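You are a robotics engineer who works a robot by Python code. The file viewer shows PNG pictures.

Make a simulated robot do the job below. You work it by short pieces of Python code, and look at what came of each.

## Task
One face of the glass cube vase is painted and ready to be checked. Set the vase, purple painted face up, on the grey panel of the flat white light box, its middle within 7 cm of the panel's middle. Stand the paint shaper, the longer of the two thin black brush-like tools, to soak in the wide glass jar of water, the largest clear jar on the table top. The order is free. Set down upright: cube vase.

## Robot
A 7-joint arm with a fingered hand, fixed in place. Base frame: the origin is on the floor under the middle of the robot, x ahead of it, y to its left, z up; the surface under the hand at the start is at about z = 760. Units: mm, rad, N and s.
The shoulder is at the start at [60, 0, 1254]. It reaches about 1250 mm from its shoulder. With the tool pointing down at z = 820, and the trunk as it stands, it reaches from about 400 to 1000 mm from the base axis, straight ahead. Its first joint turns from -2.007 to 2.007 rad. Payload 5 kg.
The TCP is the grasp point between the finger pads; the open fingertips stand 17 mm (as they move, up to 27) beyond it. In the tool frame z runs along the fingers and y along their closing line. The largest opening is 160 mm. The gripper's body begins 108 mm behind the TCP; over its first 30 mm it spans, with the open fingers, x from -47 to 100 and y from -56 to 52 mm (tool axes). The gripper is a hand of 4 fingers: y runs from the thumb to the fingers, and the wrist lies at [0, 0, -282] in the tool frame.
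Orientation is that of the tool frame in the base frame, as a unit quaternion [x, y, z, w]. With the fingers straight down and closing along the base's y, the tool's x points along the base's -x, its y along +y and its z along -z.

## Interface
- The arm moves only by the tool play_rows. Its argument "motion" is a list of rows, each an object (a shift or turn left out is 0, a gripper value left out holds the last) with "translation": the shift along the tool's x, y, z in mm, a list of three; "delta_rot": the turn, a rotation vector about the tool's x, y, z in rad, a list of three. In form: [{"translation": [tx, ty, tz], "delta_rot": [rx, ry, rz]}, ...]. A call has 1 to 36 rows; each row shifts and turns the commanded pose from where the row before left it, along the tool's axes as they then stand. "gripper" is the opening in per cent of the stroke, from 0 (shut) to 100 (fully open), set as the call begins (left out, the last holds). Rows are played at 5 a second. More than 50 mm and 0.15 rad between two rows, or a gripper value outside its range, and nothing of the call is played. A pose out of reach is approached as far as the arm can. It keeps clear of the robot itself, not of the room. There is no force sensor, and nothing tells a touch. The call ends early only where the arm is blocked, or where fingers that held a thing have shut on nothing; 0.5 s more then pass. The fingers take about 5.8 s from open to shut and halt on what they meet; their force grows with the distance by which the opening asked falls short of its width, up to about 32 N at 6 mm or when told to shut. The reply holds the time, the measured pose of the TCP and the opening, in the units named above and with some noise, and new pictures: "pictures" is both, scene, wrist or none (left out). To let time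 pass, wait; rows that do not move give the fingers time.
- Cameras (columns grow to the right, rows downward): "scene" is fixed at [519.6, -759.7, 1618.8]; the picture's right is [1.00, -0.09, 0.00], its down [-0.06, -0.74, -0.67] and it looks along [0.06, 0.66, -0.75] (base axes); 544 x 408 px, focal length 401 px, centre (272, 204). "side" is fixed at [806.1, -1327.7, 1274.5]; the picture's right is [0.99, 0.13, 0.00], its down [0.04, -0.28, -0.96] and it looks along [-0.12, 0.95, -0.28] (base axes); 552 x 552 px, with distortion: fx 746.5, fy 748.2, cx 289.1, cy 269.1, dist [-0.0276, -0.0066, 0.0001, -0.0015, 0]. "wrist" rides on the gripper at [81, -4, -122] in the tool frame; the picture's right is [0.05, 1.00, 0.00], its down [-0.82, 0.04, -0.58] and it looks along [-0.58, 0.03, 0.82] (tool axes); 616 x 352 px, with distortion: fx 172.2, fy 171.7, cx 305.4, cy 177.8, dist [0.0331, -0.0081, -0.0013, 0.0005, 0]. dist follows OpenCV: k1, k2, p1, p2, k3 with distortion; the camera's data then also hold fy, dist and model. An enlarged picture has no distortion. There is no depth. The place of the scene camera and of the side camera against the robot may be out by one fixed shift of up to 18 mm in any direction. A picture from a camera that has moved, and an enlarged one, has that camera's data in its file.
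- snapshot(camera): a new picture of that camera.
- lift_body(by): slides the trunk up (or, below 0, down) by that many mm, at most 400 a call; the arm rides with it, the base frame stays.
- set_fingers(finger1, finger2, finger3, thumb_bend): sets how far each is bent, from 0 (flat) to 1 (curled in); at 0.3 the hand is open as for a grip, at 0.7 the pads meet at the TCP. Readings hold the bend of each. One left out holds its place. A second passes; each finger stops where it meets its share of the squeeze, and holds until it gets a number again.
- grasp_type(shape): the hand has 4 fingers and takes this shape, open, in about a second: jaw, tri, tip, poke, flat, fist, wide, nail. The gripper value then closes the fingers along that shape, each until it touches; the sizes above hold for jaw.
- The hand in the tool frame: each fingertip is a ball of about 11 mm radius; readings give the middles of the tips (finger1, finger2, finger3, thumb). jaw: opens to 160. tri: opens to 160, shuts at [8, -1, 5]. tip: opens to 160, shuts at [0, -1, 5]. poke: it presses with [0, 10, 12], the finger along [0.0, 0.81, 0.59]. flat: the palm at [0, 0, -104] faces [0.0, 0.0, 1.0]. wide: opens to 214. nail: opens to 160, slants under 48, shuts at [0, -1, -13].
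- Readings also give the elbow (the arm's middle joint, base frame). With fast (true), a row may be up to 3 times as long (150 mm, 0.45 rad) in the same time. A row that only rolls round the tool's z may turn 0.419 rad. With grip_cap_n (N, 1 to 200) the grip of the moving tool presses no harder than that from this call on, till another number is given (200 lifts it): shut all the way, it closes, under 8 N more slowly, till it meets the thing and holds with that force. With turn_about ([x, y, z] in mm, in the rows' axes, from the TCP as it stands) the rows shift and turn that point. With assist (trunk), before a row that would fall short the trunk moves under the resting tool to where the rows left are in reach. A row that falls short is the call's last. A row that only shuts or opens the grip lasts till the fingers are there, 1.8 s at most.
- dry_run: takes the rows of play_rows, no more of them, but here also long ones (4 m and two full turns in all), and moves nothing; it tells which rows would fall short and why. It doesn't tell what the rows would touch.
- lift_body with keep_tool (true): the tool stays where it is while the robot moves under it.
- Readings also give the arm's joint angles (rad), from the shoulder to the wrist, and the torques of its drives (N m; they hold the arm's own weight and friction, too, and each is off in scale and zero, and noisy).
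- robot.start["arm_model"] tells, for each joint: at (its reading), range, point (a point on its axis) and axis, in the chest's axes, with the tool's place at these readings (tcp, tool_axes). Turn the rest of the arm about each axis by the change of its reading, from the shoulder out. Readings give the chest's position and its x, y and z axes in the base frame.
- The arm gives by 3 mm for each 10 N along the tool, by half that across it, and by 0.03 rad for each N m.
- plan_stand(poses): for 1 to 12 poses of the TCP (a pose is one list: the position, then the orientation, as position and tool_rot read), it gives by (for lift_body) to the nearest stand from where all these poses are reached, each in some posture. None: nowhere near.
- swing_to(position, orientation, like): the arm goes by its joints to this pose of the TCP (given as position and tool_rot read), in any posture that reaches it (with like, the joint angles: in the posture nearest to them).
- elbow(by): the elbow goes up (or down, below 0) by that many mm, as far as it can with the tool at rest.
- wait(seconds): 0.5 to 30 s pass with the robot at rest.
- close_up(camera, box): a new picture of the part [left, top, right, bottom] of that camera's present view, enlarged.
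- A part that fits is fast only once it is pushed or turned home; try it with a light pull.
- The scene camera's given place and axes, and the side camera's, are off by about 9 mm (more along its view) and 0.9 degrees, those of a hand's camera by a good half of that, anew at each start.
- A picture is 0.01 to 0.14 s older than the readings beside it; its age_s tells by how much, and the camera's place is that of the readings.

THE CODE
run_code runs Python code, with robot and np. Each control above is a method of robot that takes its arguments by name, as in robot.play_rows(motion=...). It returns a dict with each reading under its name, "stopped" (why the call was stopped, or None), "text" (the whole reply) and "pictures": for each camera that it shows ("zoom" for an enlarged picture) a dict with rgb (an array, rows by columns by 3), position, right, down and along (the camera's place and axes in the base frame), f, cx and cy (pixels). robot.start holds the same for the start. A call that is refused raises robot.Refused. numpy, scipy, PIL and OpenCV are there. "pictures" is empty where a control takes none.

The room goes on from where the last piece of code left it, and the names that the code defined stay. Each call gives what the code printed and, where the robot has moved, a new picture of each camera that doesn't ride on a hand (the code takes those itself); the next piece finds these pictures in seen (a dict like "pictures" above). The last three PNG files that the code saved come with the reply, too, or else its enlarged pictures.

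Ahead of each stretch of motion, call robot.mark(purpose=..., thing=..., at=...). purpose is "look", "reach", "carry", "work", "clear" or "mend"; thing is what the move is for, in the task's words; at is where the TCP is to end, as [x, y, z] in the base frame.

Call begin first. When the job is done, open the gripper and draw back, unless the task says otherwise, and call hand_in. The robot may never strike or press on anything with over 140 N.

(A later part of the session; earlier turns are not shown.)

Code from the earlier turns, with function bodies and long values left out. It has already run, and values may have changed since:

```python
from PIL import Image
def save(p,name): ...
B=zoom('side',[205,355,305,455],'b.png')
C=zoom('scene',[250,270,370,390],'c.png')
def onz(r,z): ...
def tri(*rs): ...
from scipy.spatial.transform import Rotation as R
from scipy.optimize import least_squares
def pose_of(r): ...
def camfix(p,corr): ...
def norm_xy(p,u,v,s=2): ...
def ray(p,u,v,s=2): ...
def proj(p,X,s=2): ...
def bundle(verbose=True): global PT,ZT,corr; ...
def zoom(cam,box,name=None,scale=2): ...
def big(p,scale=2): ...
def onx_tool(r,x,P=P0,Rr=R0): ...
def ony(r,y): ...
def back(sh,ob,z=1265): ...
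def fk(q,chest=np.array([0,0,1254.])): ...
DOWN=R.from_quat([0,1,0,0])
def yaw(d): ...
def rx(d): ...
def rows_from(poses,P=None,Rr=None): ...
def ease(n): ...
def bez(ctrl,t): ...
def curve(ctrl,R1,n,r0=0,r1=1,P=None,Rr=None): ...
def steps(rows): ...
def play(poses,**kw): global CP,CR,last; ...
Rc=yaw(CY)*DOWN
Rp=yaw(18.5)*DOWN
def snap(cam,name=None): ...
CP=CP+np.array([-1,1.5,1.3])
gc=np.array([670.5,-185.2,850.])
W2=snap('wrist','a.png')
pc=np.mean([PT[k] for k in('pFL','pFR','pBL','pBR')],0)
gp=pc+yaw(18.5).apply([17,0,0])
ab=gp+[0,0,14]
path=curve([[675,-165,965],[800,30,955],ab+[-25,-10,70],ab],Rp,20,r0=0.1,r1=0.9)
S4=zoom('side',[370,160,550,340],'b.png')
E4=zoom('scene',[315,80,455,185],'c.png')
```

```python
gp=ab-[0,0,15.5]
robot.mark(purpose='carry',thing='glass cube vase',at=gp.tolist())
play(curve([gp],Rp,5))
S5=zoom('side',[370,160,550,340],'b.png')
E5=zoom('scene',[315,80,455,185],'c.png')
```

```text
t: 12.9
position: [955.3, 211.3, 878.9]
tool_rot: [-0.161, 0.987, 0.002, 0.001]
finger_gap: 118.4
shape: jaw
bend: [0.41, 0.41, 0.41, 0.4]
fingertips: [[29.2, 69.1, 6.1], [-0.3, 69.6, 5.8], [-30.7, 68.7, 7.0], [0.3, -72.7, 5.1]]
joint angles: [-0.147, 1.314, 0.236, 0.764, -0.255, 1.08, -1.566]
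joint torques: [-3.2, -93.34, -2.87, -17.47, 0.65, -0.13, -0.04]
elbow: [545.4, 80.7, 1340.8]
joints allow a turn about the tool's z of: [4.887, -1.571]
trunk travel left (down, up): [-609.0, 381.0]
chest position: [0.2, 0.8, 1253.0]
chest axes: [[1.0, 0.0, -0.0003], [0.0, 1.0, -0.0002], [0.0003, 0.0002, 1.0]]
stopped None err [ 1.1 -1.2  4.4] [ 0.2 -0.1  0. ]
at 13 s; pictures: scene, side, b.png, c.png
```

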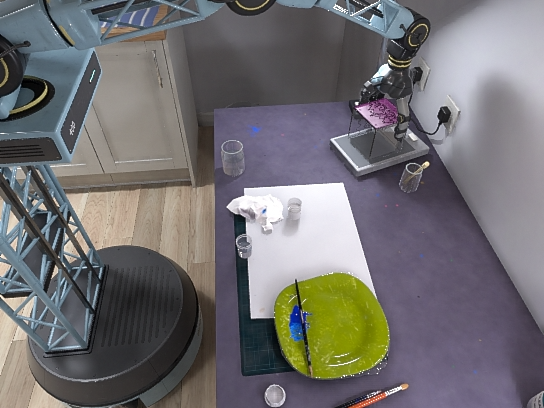

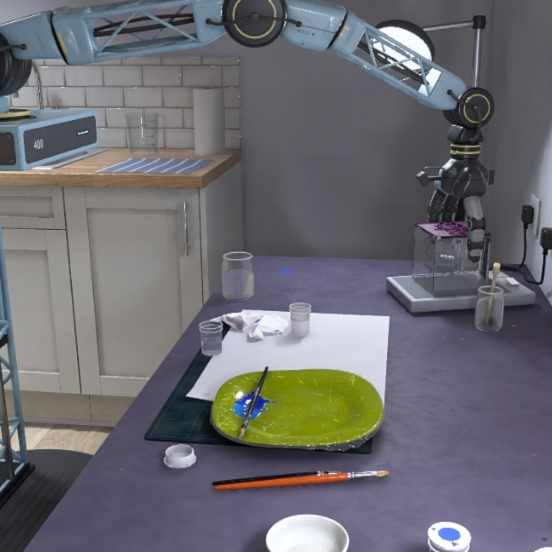

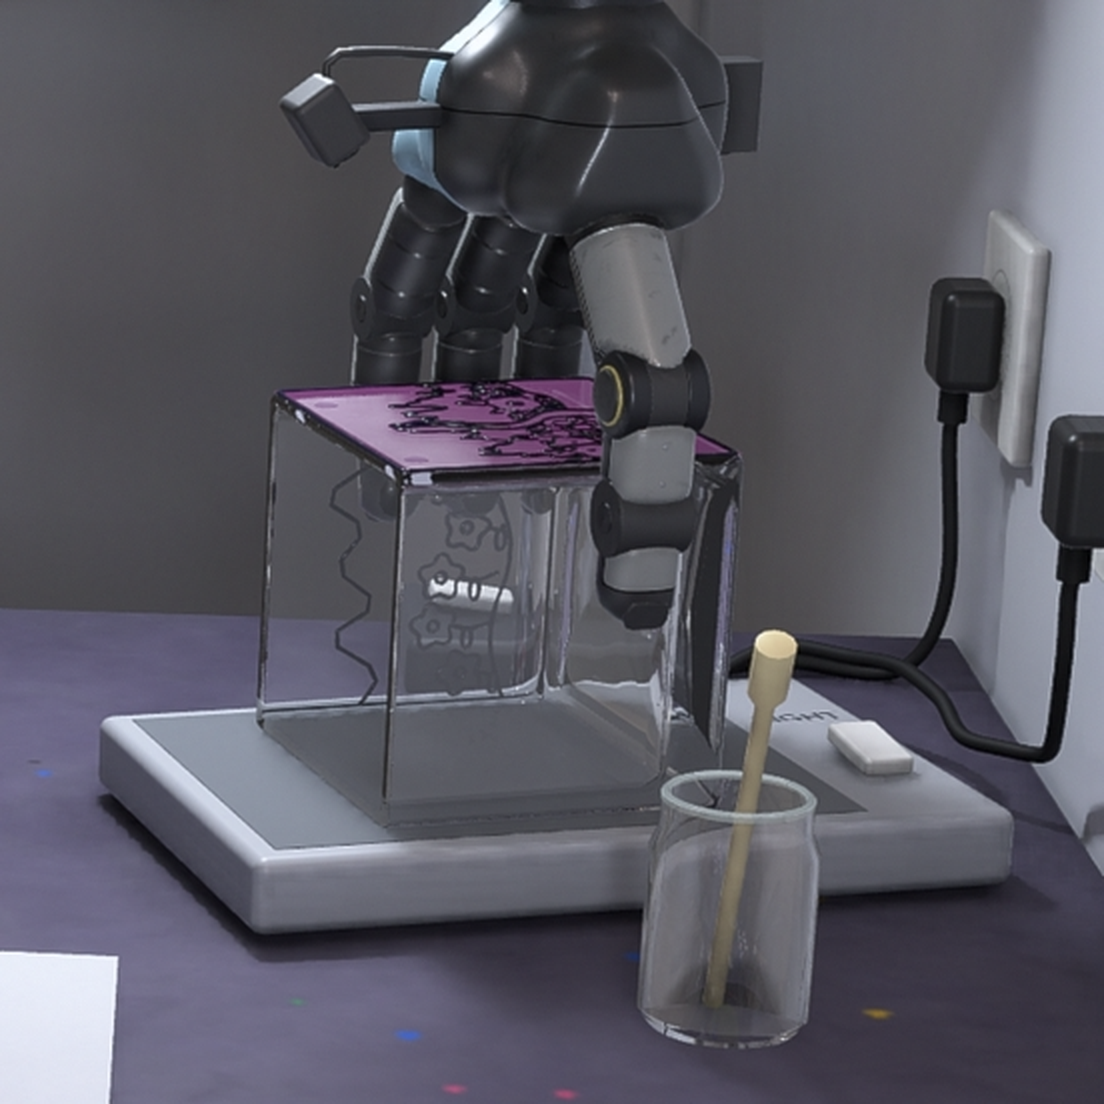

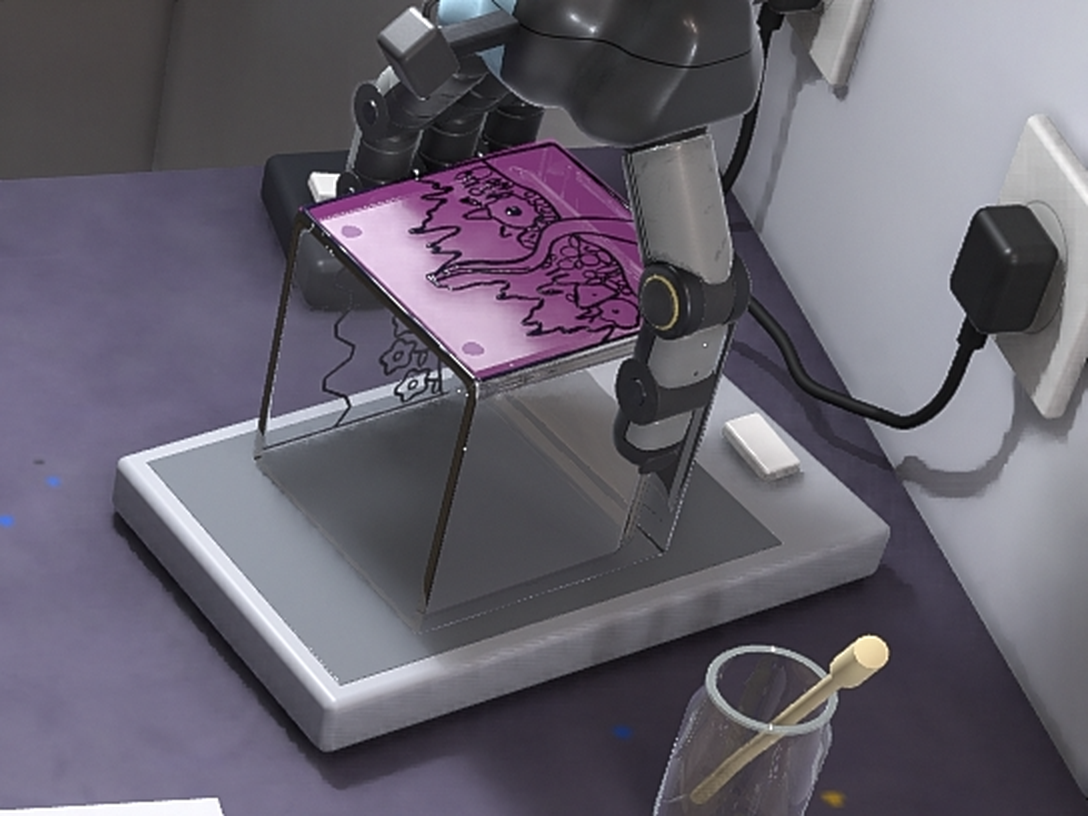

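```python
B2=zoom('side',[205,360,297,452],'a.png')
C2=zoom('scene',[255,280,346,348],'b.png')
from scipy.ndimage import map_coordinates, gaussian_filter
def blue(p):
    a=p['rgb'].astype(float);return ((a[...,2]-a[...,0])>50).astype(float)
# left outline of the paint blob: intersect the scene outline with the outlines in the other views
def samp(img,p,X):
    uv=proj(p,X,1)-0.5;return map_coordinates(img,[uv[:,1],uv[:,0]],order=1,mode='constant')
xs=np.arange(570,670,0.5);ys=np.arange(-420,-270,0.5);XX,YY=np.meshgrid(xs,ys)
def ortho(p,ZZ):
    X=np.stack([XX,YY,ZZ+0*XX],-1).reshape(-1,3)
    return np.stack([samp(p['rgb'][...,c].astype(float),p,X).reshape(XX.shape) for c in range(3)],-1)[::-1]
print(tri(ray(B,415,448),ray(C,412,299)),tri(ray(B,331,520),ray(C,404,373)),tri(ray(B,330,652),ray(C,438,483)),tri(ray(B,540,396),ray(C,447,238)),tri(ray(B,445,446),ray(C,424,294)),tri(ray(B,520,710),ray(C,505,476)))
ims=[]
for z in(770,774,778,782):
    o=[ortho(p,z) for p in (B2,C2,W2)]
    ims.append(np.stack([np.clip((a[...,2]-a[...,0])*3,0,255) for a in o],-1))
Image.fromarray(np.concatenate(ims,1).astype(np.uint8)).resize((1600,600)).save('c.png')
```

```text
(array([ 597.8, -338.2,  777.7]), [0.8, 0.8]) (array([ 591.7, -364.4,  779.7]), [0.8, 0.8]) (array([ 598.3, -401.3,  779.6]), [0.0, 0.0]) (array([ 611.8, -317.1,  776.5]), [1.5, 1.5]) (array([ 601.8, -336.9,  777.7]), [0.9, 0.9]) (array([ 621.2, -397. ,  770.4]), [0.6, 0.6])
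at 13 s; pictures: a.png, b.png, c.png
```

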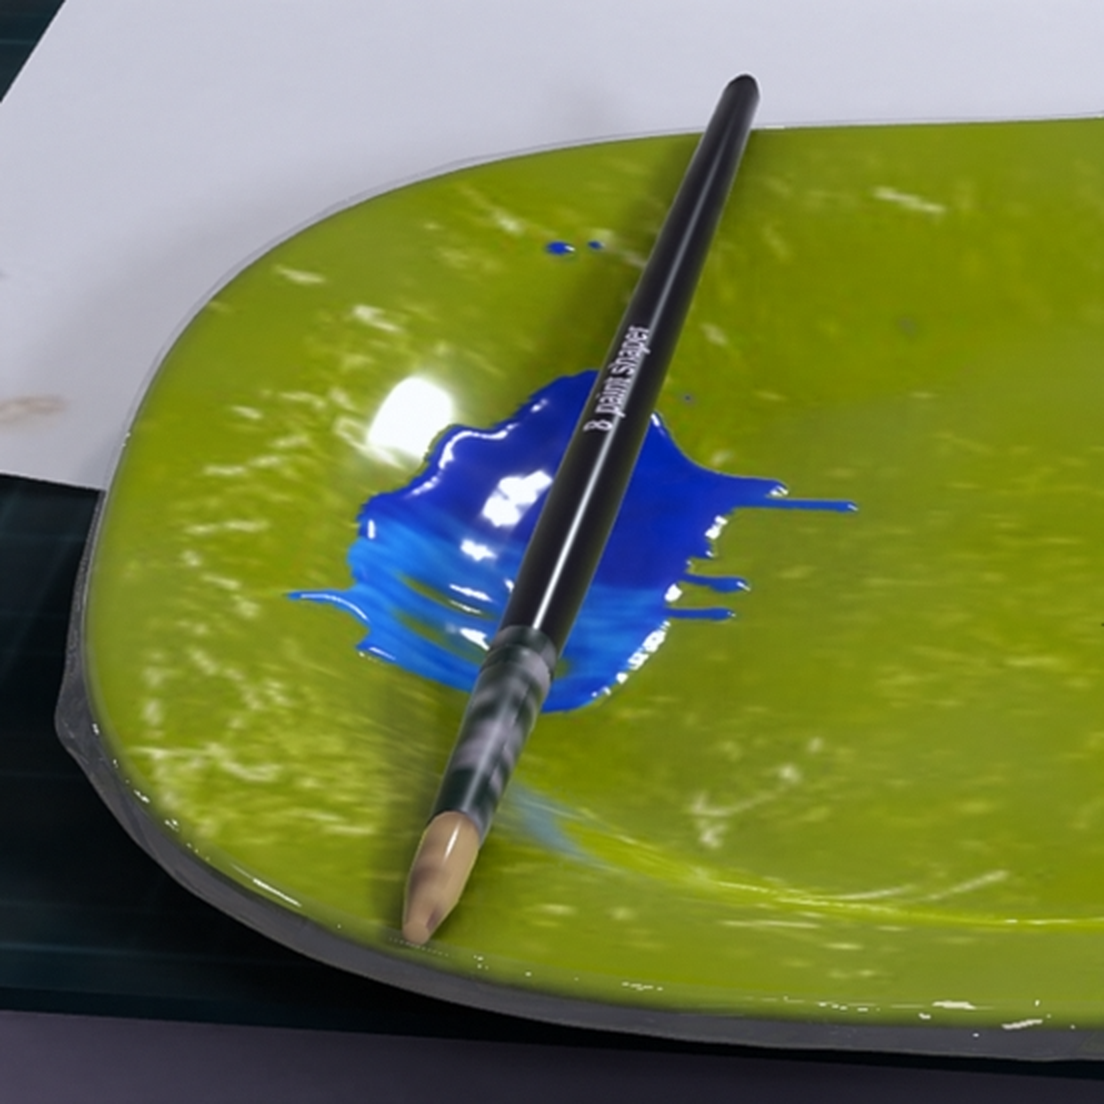

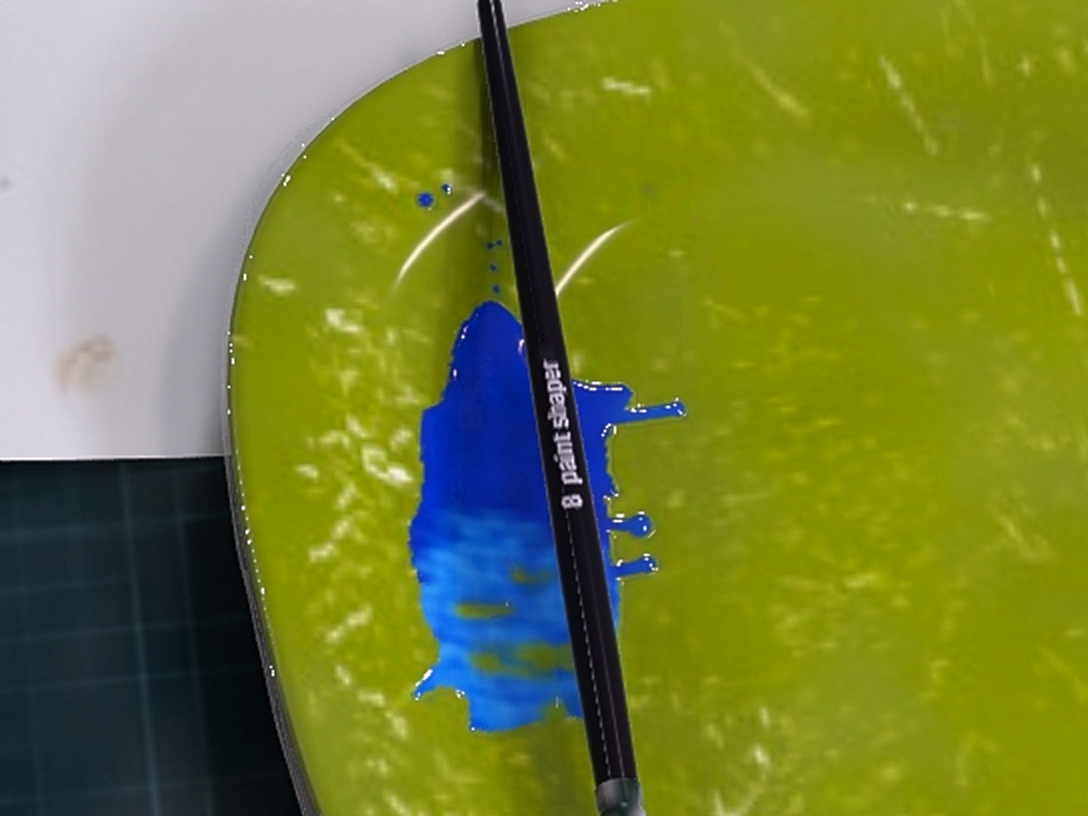

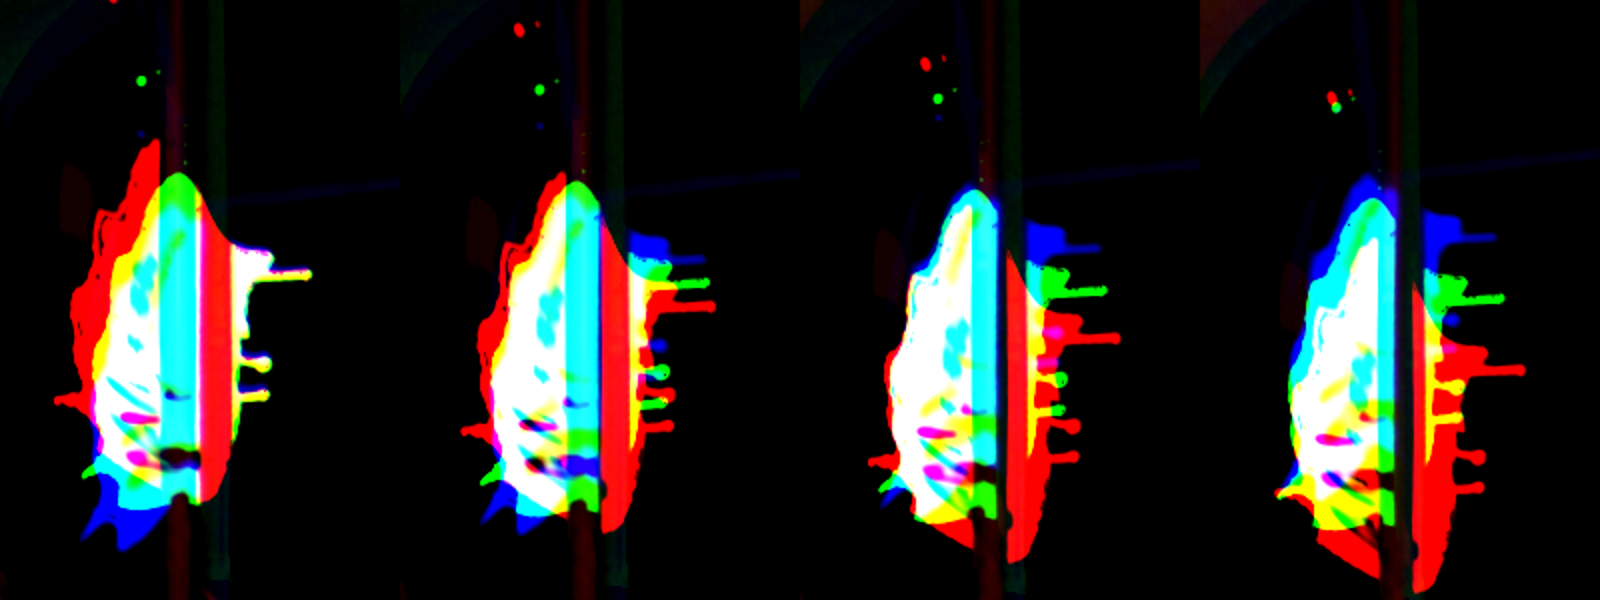

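```python
print('plate',tri(ray(B2,908,326),ray(C2,650,189)),tri(ray(B2,905,199),ray(C2,626,87)),'8',tri(ray(B2,597,426),ray(C2,572,501)))
def ry(d): return R.from_euler('y',d,degrees=True)
Rs=ry(8)*yaw(-90)*DOWN
sc=np.array([621.3,-332,789.7])
gs=sc-Rs.apply([0,0,6]);ps=gs-Rs.apply([0,0,40])
up=gp+[0,0,72]
pa=curve([up],Rp,5)
pb=curve([up+[-10,-15,40],[700,-200,960],ps-Rs.apply([0,0,110]),ps],Rs,24,r0=0.06,r1=0.9,P=up,Rr=Rp)
print(steps(rows_from(pa)),steps(rows_from(pb,up,Rp)))
print(robot.dry_run(motion=rows_from(pa+pb))['text'])
jar=PT['jar'].copy()
def ik(P,Rr,q0):
    def f(q):
        pts,T=fk(q);return np.concatenate([pts[-1]-P,300*(R.from_matrix(T)*Rr.inv()).as_rotvec(),2*(q-q0),[10*(q[2]-0.2)]])
    s=least_squares(f,np.array(q0,float));return s.x
qs=ik(gs,Rs,[0.7,1,0.15,1.7,-0.3,0.5,0]);print(qs.round(2).tolist())
for psi in(0,-20,-40,20):
    Rf=yaw(psi)*rx(64)*yaw(-90)*DOWN
    ax=Rf.apply([1,0,0]);h=np.array([ax[0],ax[1],0]);h/=np.linalg.norm(h)
    tipf=np.array([jar[0],jar[1],767])-h*22
    gf=tipf+ax*150-Rf.apply([0,0,6])
    q=ik(gf,Rf,qs+[-0.7,-0.4,0,0.4,1.4,0.4,-1]);q2=ik(gf+[0,0,120],Rf,q)
    print(psi,gf,q.round(2).tolist(),q2.round(2).tolist(),fk(q)[0][[3,5]])
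    print(robot.dry_run(motion=rows_from([(up,Rp),pb[12],(ps,Rs),(gs,Rs),(gs+[0,0,80],Rs),(gf+[0,0,120],Rf),(gf,Rf)]))['text'])
```

```text
plate (array([ 648.1, -294.7,  773.7]), [0.2, 0.2]) (array([ 645.4, -277.7,  783.5]), [0.3, 0.3]) 8 (array([ 620.8, -366.2,  792.6]), [0.2, 0.2])
(np.float64(22.2), np.float64(0.0)) (np.float64(44.9), np.float64(0.147))
every row is in reach
fingertips at the last pose, as now bent (base frame): [[695.0, -303.0, 820.0], [695.0, -333.0, 820.0], [695.0, -363.0, 820.0], [556.0, -333.0, 841.0]]
[0.65, 1.05, 0.2, 1.67, -0.43, 0.61, -0.16]
0 [490.  206.4 904.4] [0.3, 1.01, 0.19, 2.26, 1.44, 0.94, -1.68] [0.29, 0.72, 0.2, 2.36, 1.38, 1.0, -1.47] [[ 487.5 -122.7 1484.5]
 [ 490.1  -46.8 1027.9]]
every row is in reach
fingertips at the last pose, as now bent (base frame): [[559.0, 224.0, 929.0], [559.0, 211.0, 902.0], [559.0, 198.0, 875.0], [418.0, 210.0, 902.0]]
-20 [503.1 204.1 904.4] [0.28, 1.03, 0.18, 2.41, 1.92, 1.04, -1.93] [0.29, 0.71, 0.2, 2.53, 1.85, 1.01, -1.7] [[ 493.  -117.9 1476.7]
 [ 416.6  -33.8 1027.9]]
every row is in reach
fingertips at the last pose, as now bent (base frame): [[574.0, 197.0, 929.0], [570.0, 185.0, 902.0], [565.0, 173.0, 875.0], [437.0, 232.0, 902.0]]
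-40 [514.7 197.5 904.4] [0.18, 1.07, 0.17, 2.54, 2.37, 1.31, -2.05] [0.19, 0.72, 0.2, 2.67, 2.37, 1.18, -1.86] [[ 512.6  -76.8 1454.6]
 [ 352.     3.5 1027.9]]
would fall short: row 6, 7 (row 6: joint 4 at its end (1 is at the shoulder); short by 85.0 mm and 0.192 rad; another posture of the arm reaches the last pose; with assist the robot looks for a place from which the rows are in reach)
fingertips at the last pose, as now bent (base frame): [[579.0, 167.0, 929.0], [571.0, 157.0, 902.0], [563.0, 147.0, 875.0], [462.0, 247.0, 902.0]]
20 [476.9 204.1 904.4] [0.24, 1.02, 0.19, 2.1, 1.01, 0.99, -1.44] [0.24, 0.76, 0.2, 2.19, 0.99, 1.09, -1.3] [[ 495.3 -100.1 1480.9]
 [ 563.5  -33.8 1027.9]]
every row is in reach
fingertips at the last pose, as now bent (base frame): [[535.0, 245.0, 929.0], [540.0, 232.0, 902.0], [544.0, 220.0, 875.0], [408.0, 183.0, 902.0]]
at 13 s; pictures: scene, side
```

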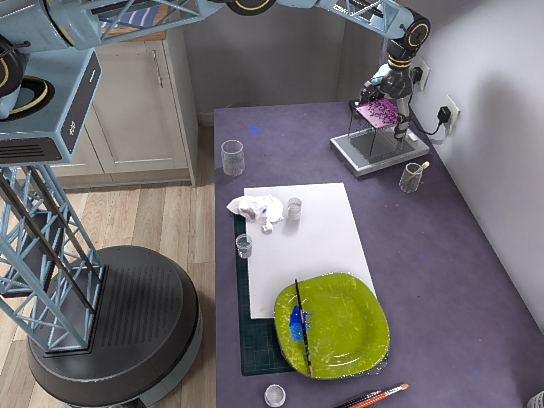

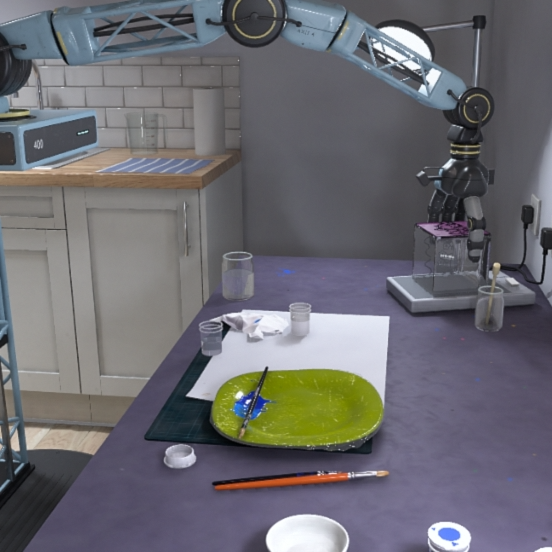

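```python
robot.mark(purpose='clear',thing='glass cube vase',at=up.tolist())
play([(gp,Rp)],gripper=88)
if last['finger_gap']>134:
    play(pa)
S6=zoom('side',[370,140,550,320],'b.png')
E6=zoom('scene',[315,70,455,175],'c.png')
```

```text
t: 14.9
position: [954.2, 210.4, 874.9]
tool_rot: [-0.161, 0.987, 0.001, 0.001]
finger_gap: 141.1
shape: jaw
bend: [0.35, 0.35, 0.35, 0.35]
fingertips: [[29.7, 81.3, 7.1], [0.2, 80.4, 6.3], [-30.0, 81.3, 5.3], [0.9, -83.4, 3.6]]
joint angles: [-0.148, 1.318, 0.234, 0.764, -0.255, 1.077, -1.562]
joint torques: [-3.4, -86.85, -3.5, -15.23, 0.72, 0.51, 0.03]
elbow: [548.6, 85.2, 1333.0]
joints allow a turn about the tool's z of: [4.887, -1.571]
trunk travel left (down, up): [-609.0, 381.0]
chest position: [0.1, 0.8, 1252.9]
chest axes: [[1.0, 0.0, -0.0001], [0.0, 1.0, -0.0001], [0.0001, 0.0001, 1.0]]
stopped None err [-0.  -2.1  0.4] [ 0.1 -0.1  0. ]
t: 16.3
position: [954.0, 212.1, 948.8]
tool_rot: [-0.161, 0.987, 0.002, 0.001]
finger_gap: 141.1
shape: jaw
bend: [0.35, 0.35, 0.35, 0.35]
fingertips: [[29.7, 81.3, 7.1], [0.2, 80.4, 6.3], [-30.0, 81.3, 5.3], [0.9, -83.4, 3.6]]
joint angles: [-0.143, 1.223, 0.243, 0.799, -0.25, 1.138, -1.56]
joint torques: [-2.24, -85.63, -3.69, -15.55, 0.7, 0.65, -0.09]
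elbow: [538.0, 79.5, 1381.7]
joints allow a turn about the tool's z of: [4.887, -1.571]
trunk travel left (down, up): [-609.0, 381.0]
chest position: [-0.0, 0.7, 1252.8]
chest axes: [[1.0, 0.0, -0.0001], [0.0, 1.0, -0.0001], [0.0001, 0.0001, 1.0]]
stopped None err [-0.2 -0.4  2.3] [ 0.2 -0.1  0. ]
at 16 s; pictures: scene, side, b.png, c.png
```

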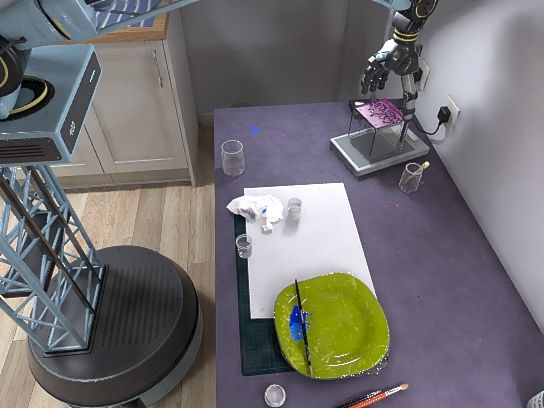

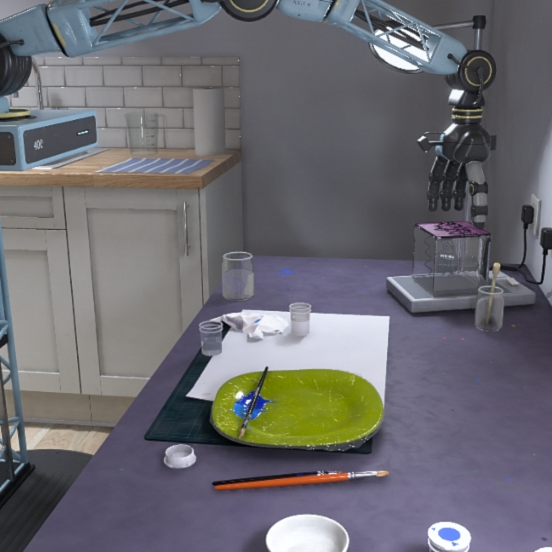

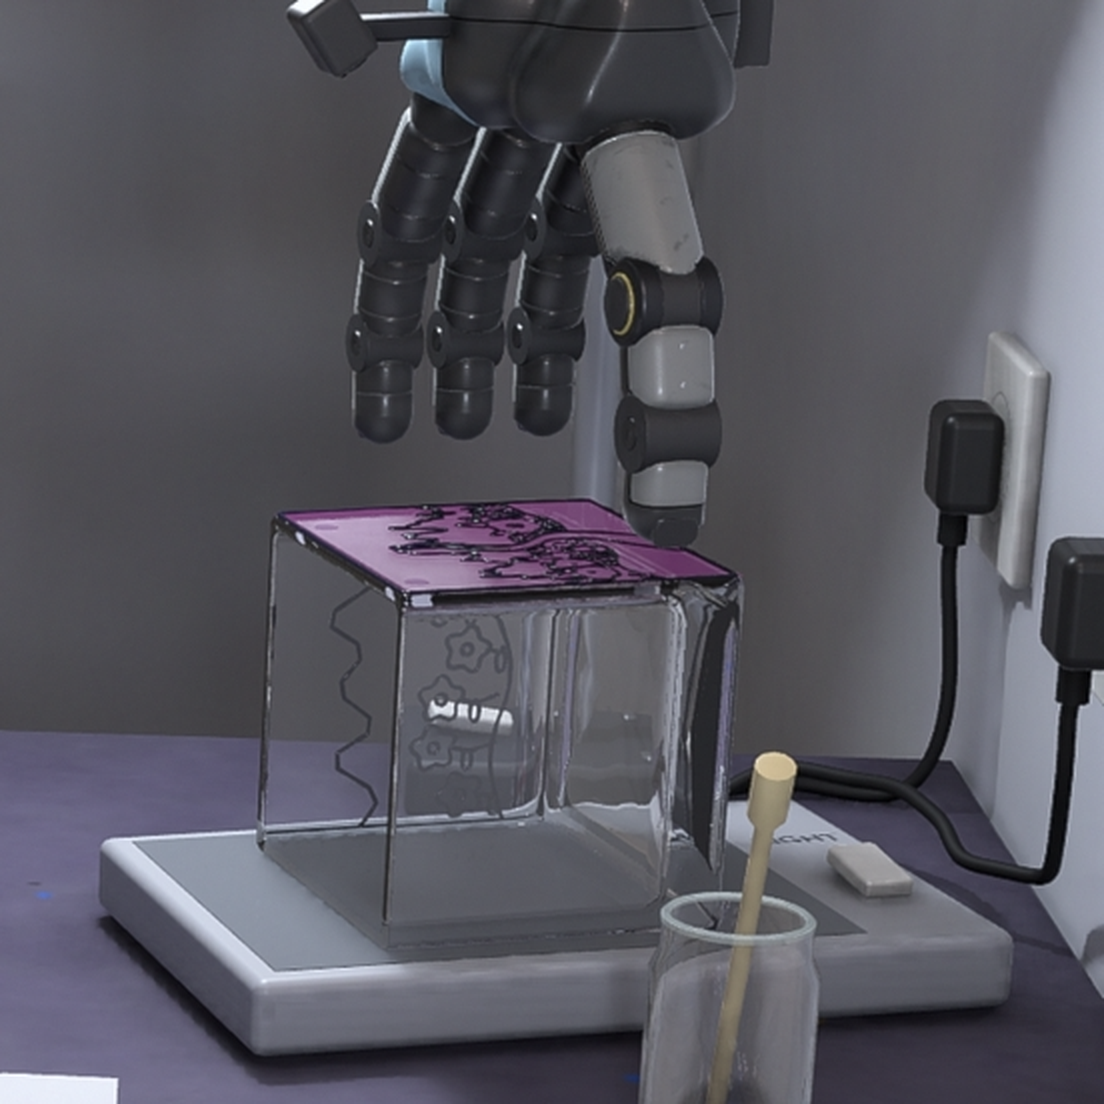

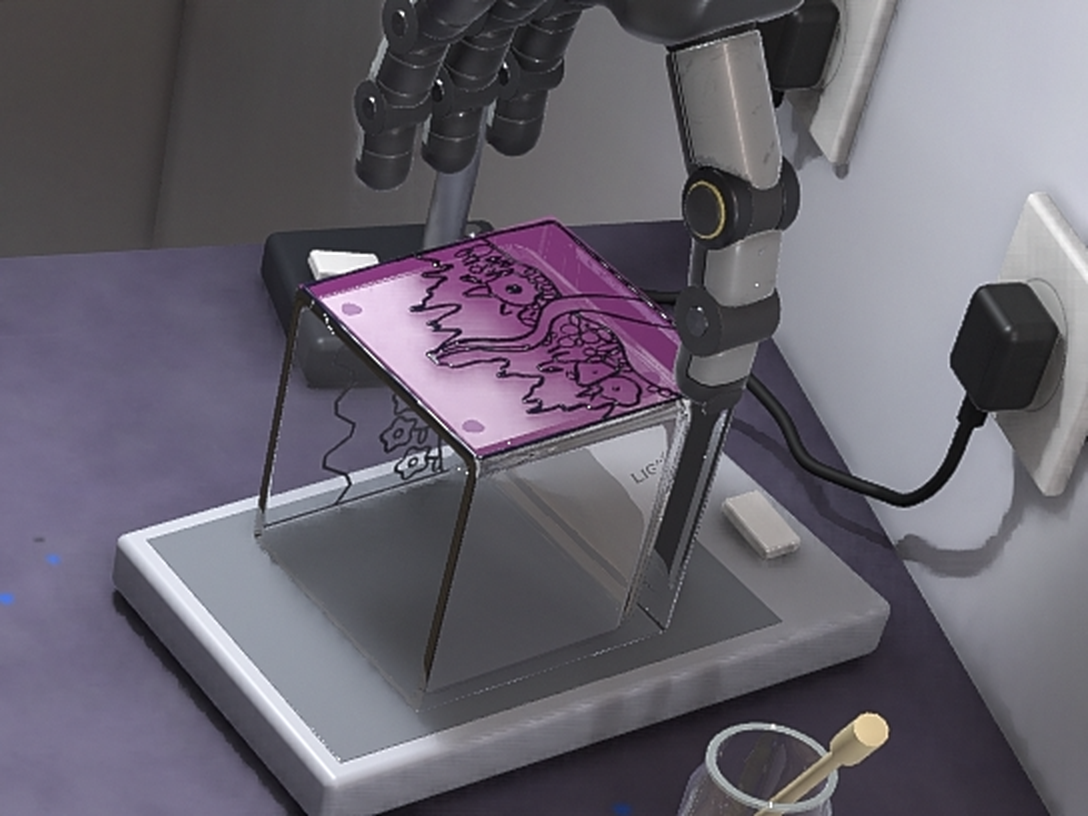

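```python
c4=[tri(ray(S6,*a),ray(E6,*b))[0] for a,b in(((403,592),(474,456)),((278,514),(305,286)),((590,500),(551,220)),((736,576),(728,385)))]
print(np.array(c4),np.mean(c4,0),pc)
robot.mark(purpose='reach',thing='paint shaper',at=gs.tolist())
play(pb,gripper=14,grip_cap_n=10)
W7=snap('wrist','a.png');r7=last
S7=zoom('side',[195,330,315,450],'b.png')
E7=zoom('scene',[250,270,370,360],'c.png')
```

```text
[[ 898.9  131.6  912.8]
 [ 862.5  242.   913.1]
 [ 972.   279.5  911.8]
 [1007.6  167.4  911.4]] [935.3 205.1 912.3] [938.1 207.1 790.6]
t: 21.4
position: [629.0, -334.5, 837.3]
tool_rot: [0.704, 0.707, -0.051, -0.05]
finger_gap: 23.3
shape: jaw
bend: [0.64, 0.64, 0.64, 0.64]
fingertips: [[30.4, 21.4, 5.5], [-0.3, 22.0, 6.7], [-29.7, 21.9, 6.1], [0.7, -23.7, 3.2]]
joint angles: [0.363, 0.983, -0.19, 1.674, 0.157, 0.627, -0.618]
joint torques: [-2.93, -72.37, -7.71, -8.76, 0.52, 0.67, 0.18]
elbow: [465.8, -164.9, 1495.9]
joints allow a turn about the tool's z of: [4.363, -3.316]
trunk travel left (down, up): [-609.0, 381.0]
chest position: [-0.1, 0.0, 1254.3]
chest axes: [[1.0, 0.0, -0.0001], [0.0, 1.0, 0.0001], [0.0001, -0.0001, 1.0]]
stopped None err [ 1.3 -2.5  2. ] [-0.1  0.2  0.2]
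at 21 s; pictures: scene, side, a.png, b.png, c.png
```

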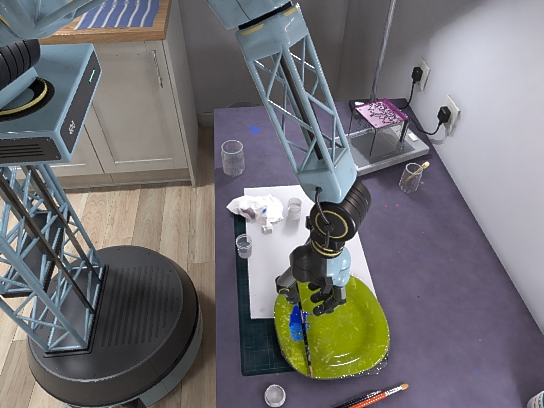

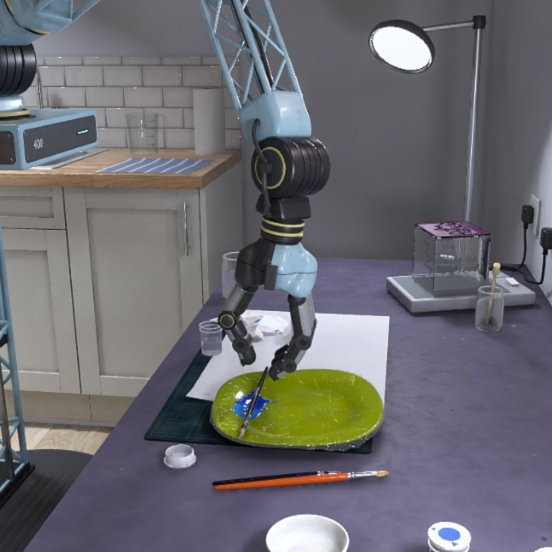

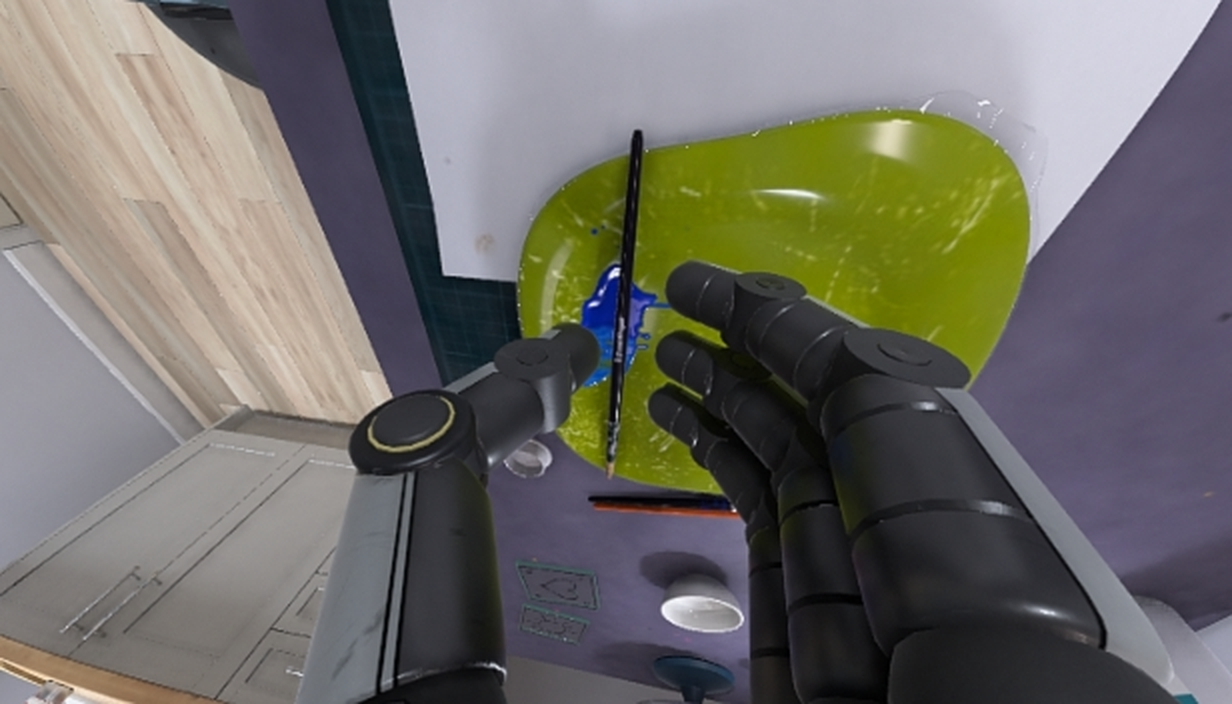

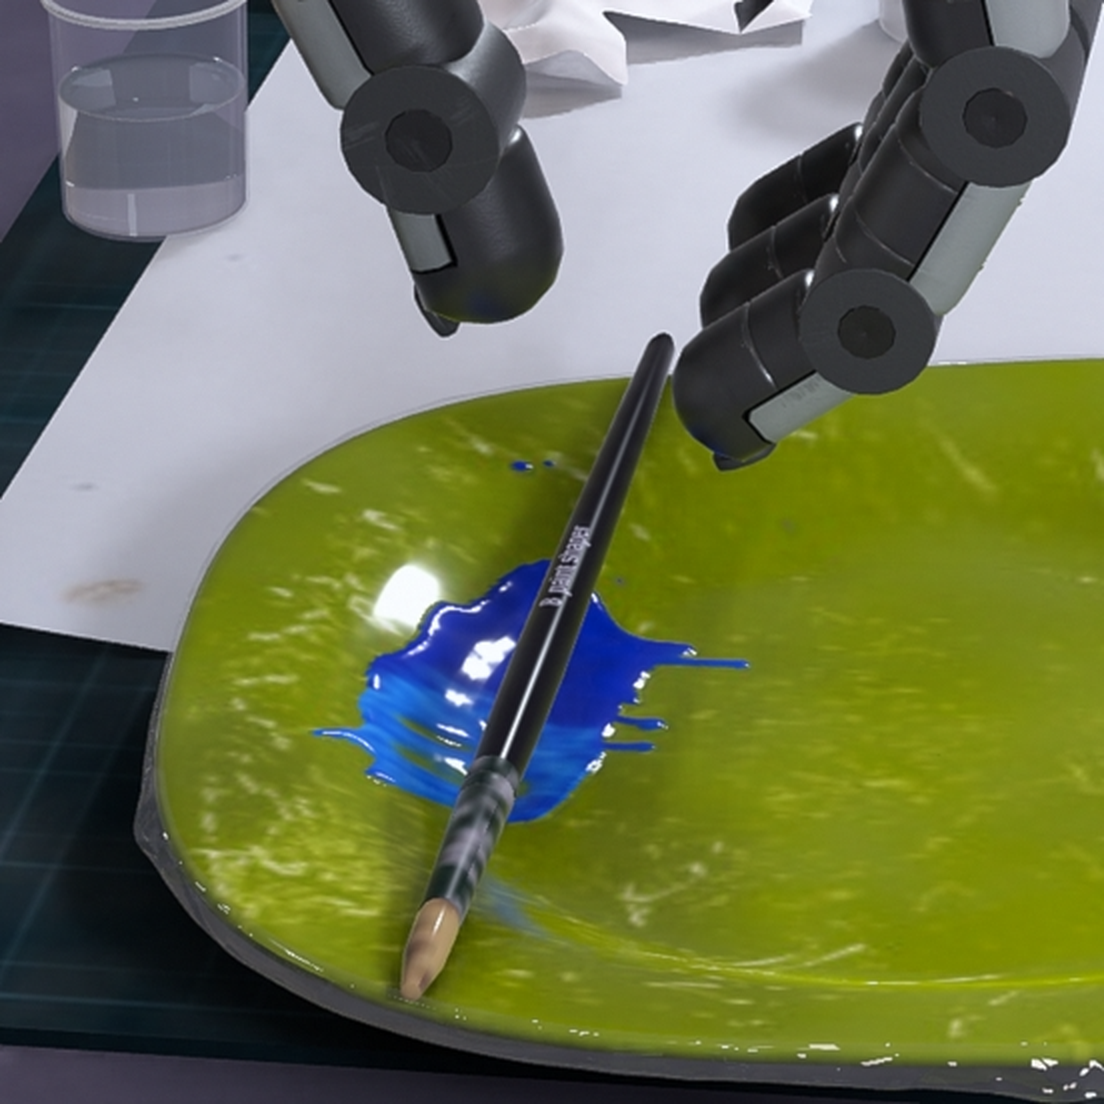

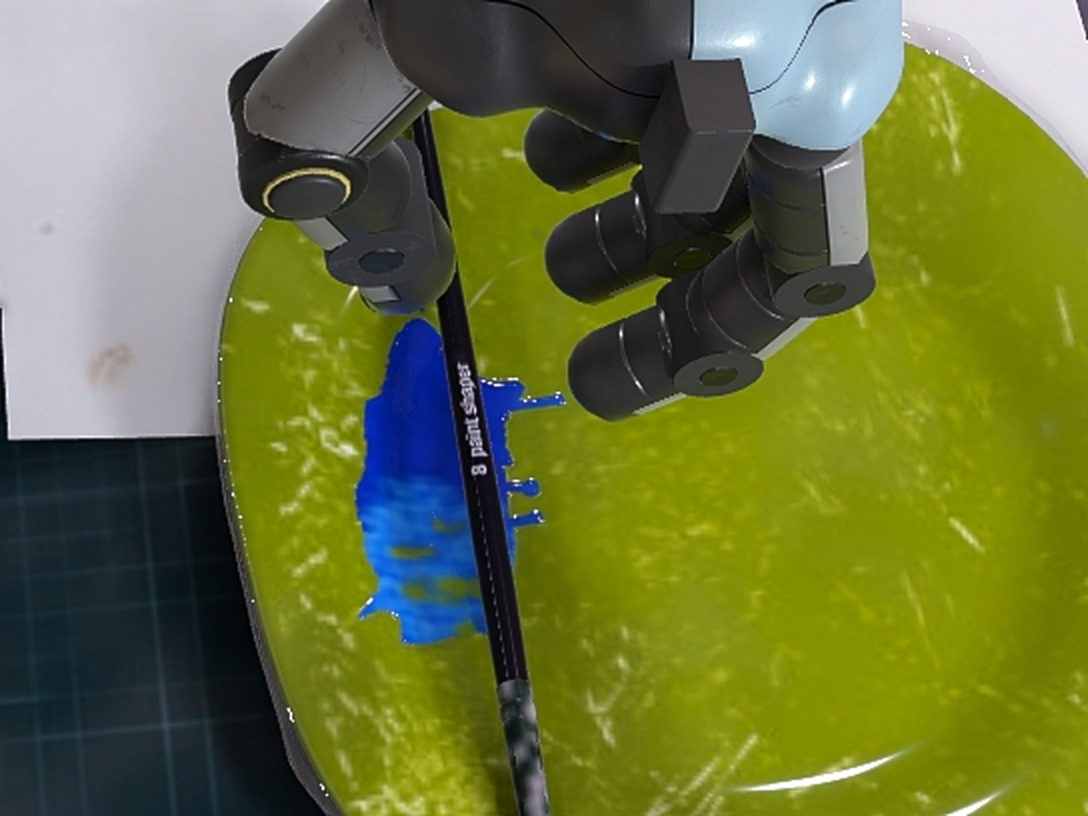

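```python
P7,R7=pose_of(r7)
def tool(X,P,Rr): return Rr.inv().apply(np.array(X)-P)
f3=tri(ray(S7,740,392),ray(E7,613,377));f2=tri(ray(S7,764,309),ray(E7,589,260));th=tri(ray(S7,484,245),ray(E7,405,262))
for n,f in(('f3',f3),('f2',f2),('th',th)): print(n,f,tool(f[0],P7,R7))
print('thumb nail',ony(ray(S7,446,336),th[0][1]-4),'finger nail',ony(ray(S7,724,471),f3[0][1]-4))
Wz=zoom('wrist',[230,55,400,250],'a.png')
bt=tri(ray(S7,662,340),ray(W7,638,132),ray(C,447,64));tp=tri(ray(S7,411,994),ray(W7,609,476),ray(C,556,729))
print(bt,tp,tool(bt[0],P7,R7),tool(tp[0],P7,R7))
print(proj(W7,[PT['butt'],PT['tip'],PT['pdot'],PT['drip2']]))
e8=tri(ray(S7,549,602),ray(E7,479,470));print('8',e8,tool(e8[0],P7,R7))
print('width',onz(ray(C2,553,520),790),onz(ray(C2,596,520),790),onz(ray(C2,521,320),790),onz(ray(C2,560,320),790))
```

```text
f3 (array([ 650.7, -363.8,  828.7]), [0.0, 0.0]) [-29.4  22.6   5.5]
f2 (array([ 650.2, -333.9,  829.6]), [0.1, 0.1]) [ 0.6 22.   4.6]
th (array([ 605.5, -335.1,  838.9]), [0.1, 0.1]) [ -0.5 -23.5   1.8]
thumb nail [ 599.6 -339.1  824.6] finger nail [ 648.7 -367.8  817.1]
(array([ 621.5, -257.6,  789.3]), [0.6, 1.2, 0.6]) (array([ 621.7, -481. ,  787.2]), [0.7, 0.8, 0.3]) [76.9 -0.3 48.5] [-146.4   -0.7   50.9]
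[[633.4 132.9]
 [607.2 478. ]
 [591.  230.6]
 [647.1 336.1]]
8 (array([ 620.8, -366.4,  792.7]), [0.2, 0.2]) [-31.8  -1.9  45.4]
width [ 617.4 -368.2  790. ] [ 625.1 -369.   790. ] [ 617.4 -328.3  790. ] [ 624.6 -329.   790. ]
at 21 s; pictures: a.png
```

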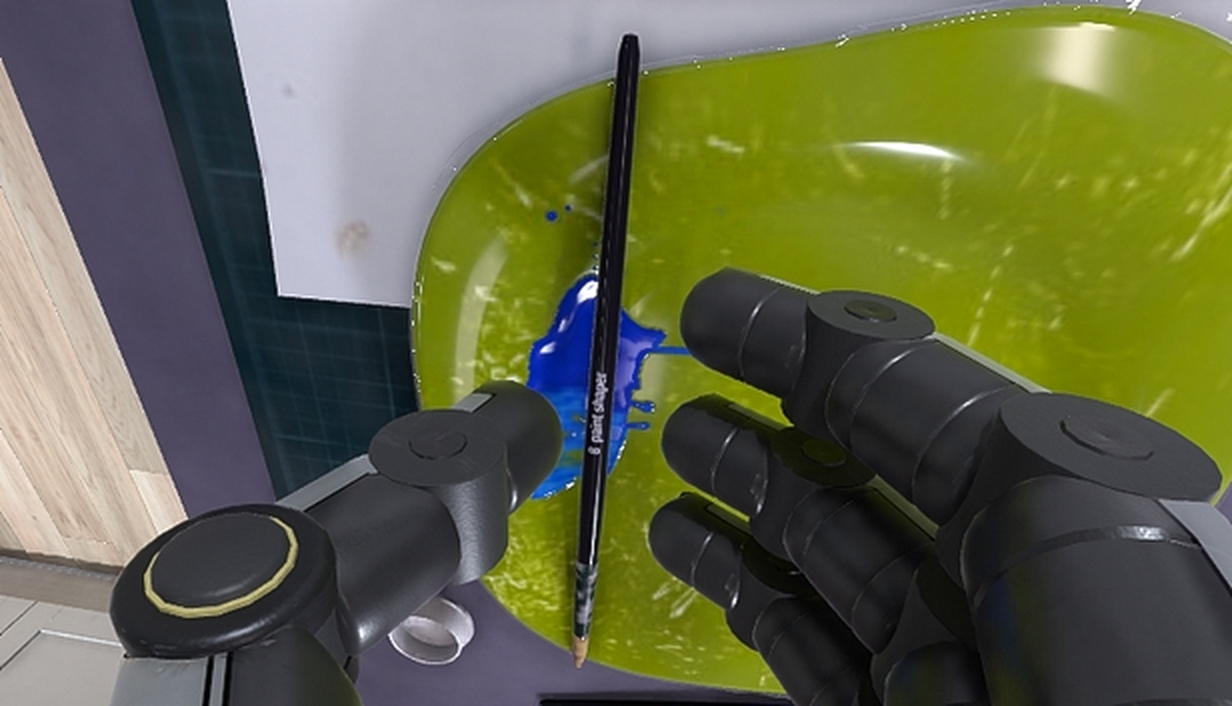

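```python
gs=CP+Rs.apply([1,-0.5,43.5])
robot.mark(purpose='reach',thing='paint shaper',at=gs.tolist())
play(curve([gs],Rs,5),gripper=11)
S8=zoom('side',[205,350,305,450],'b.png')
E8=zoom('scene',[250,270,370,360],'c.png')
```

```text
t: 22.8
position: [623.0, -332.1, 794.4]
tool_rot: [0.704, 0.707, -0.049, -0.05]
finger_gap: 16.7
shape: jaw
bend: [0.66, 0.65, 0.66, 0.66]
fingertips: [[30.1, 17.9, 6.0], [-0.1, 19.4, 7.6], [-30.1, 19.1, 5.8], [0.0, -21.2, 4.1]]
joint angles: [0.368, 1.047, -0.188, 1.663, 0.187, 0.572, -0.641]
joint torques: [-1.67, -66.03, -7.29, -7.12, 0.56, 1.0, -0.04]
elbow: [479.7, -169.7, 1465.8]
joints allow a turn about the tool's z of: [4.363, -3.316]
trunk travel left (down, up): [-609.0, 381.0]
chest position: [-0.1, 0.2, 1253.9]
chest axes: [[1.0, 0.0, -0.0001], [0.0, 1.0, -0.0001], [0.0001, 0.0001, 1.0]]
stopped None err [ 1.8 -1.1  2.2] [0.1 0.  0.2]
at 23 s; pictures: scene, side, b.png, c.png
```

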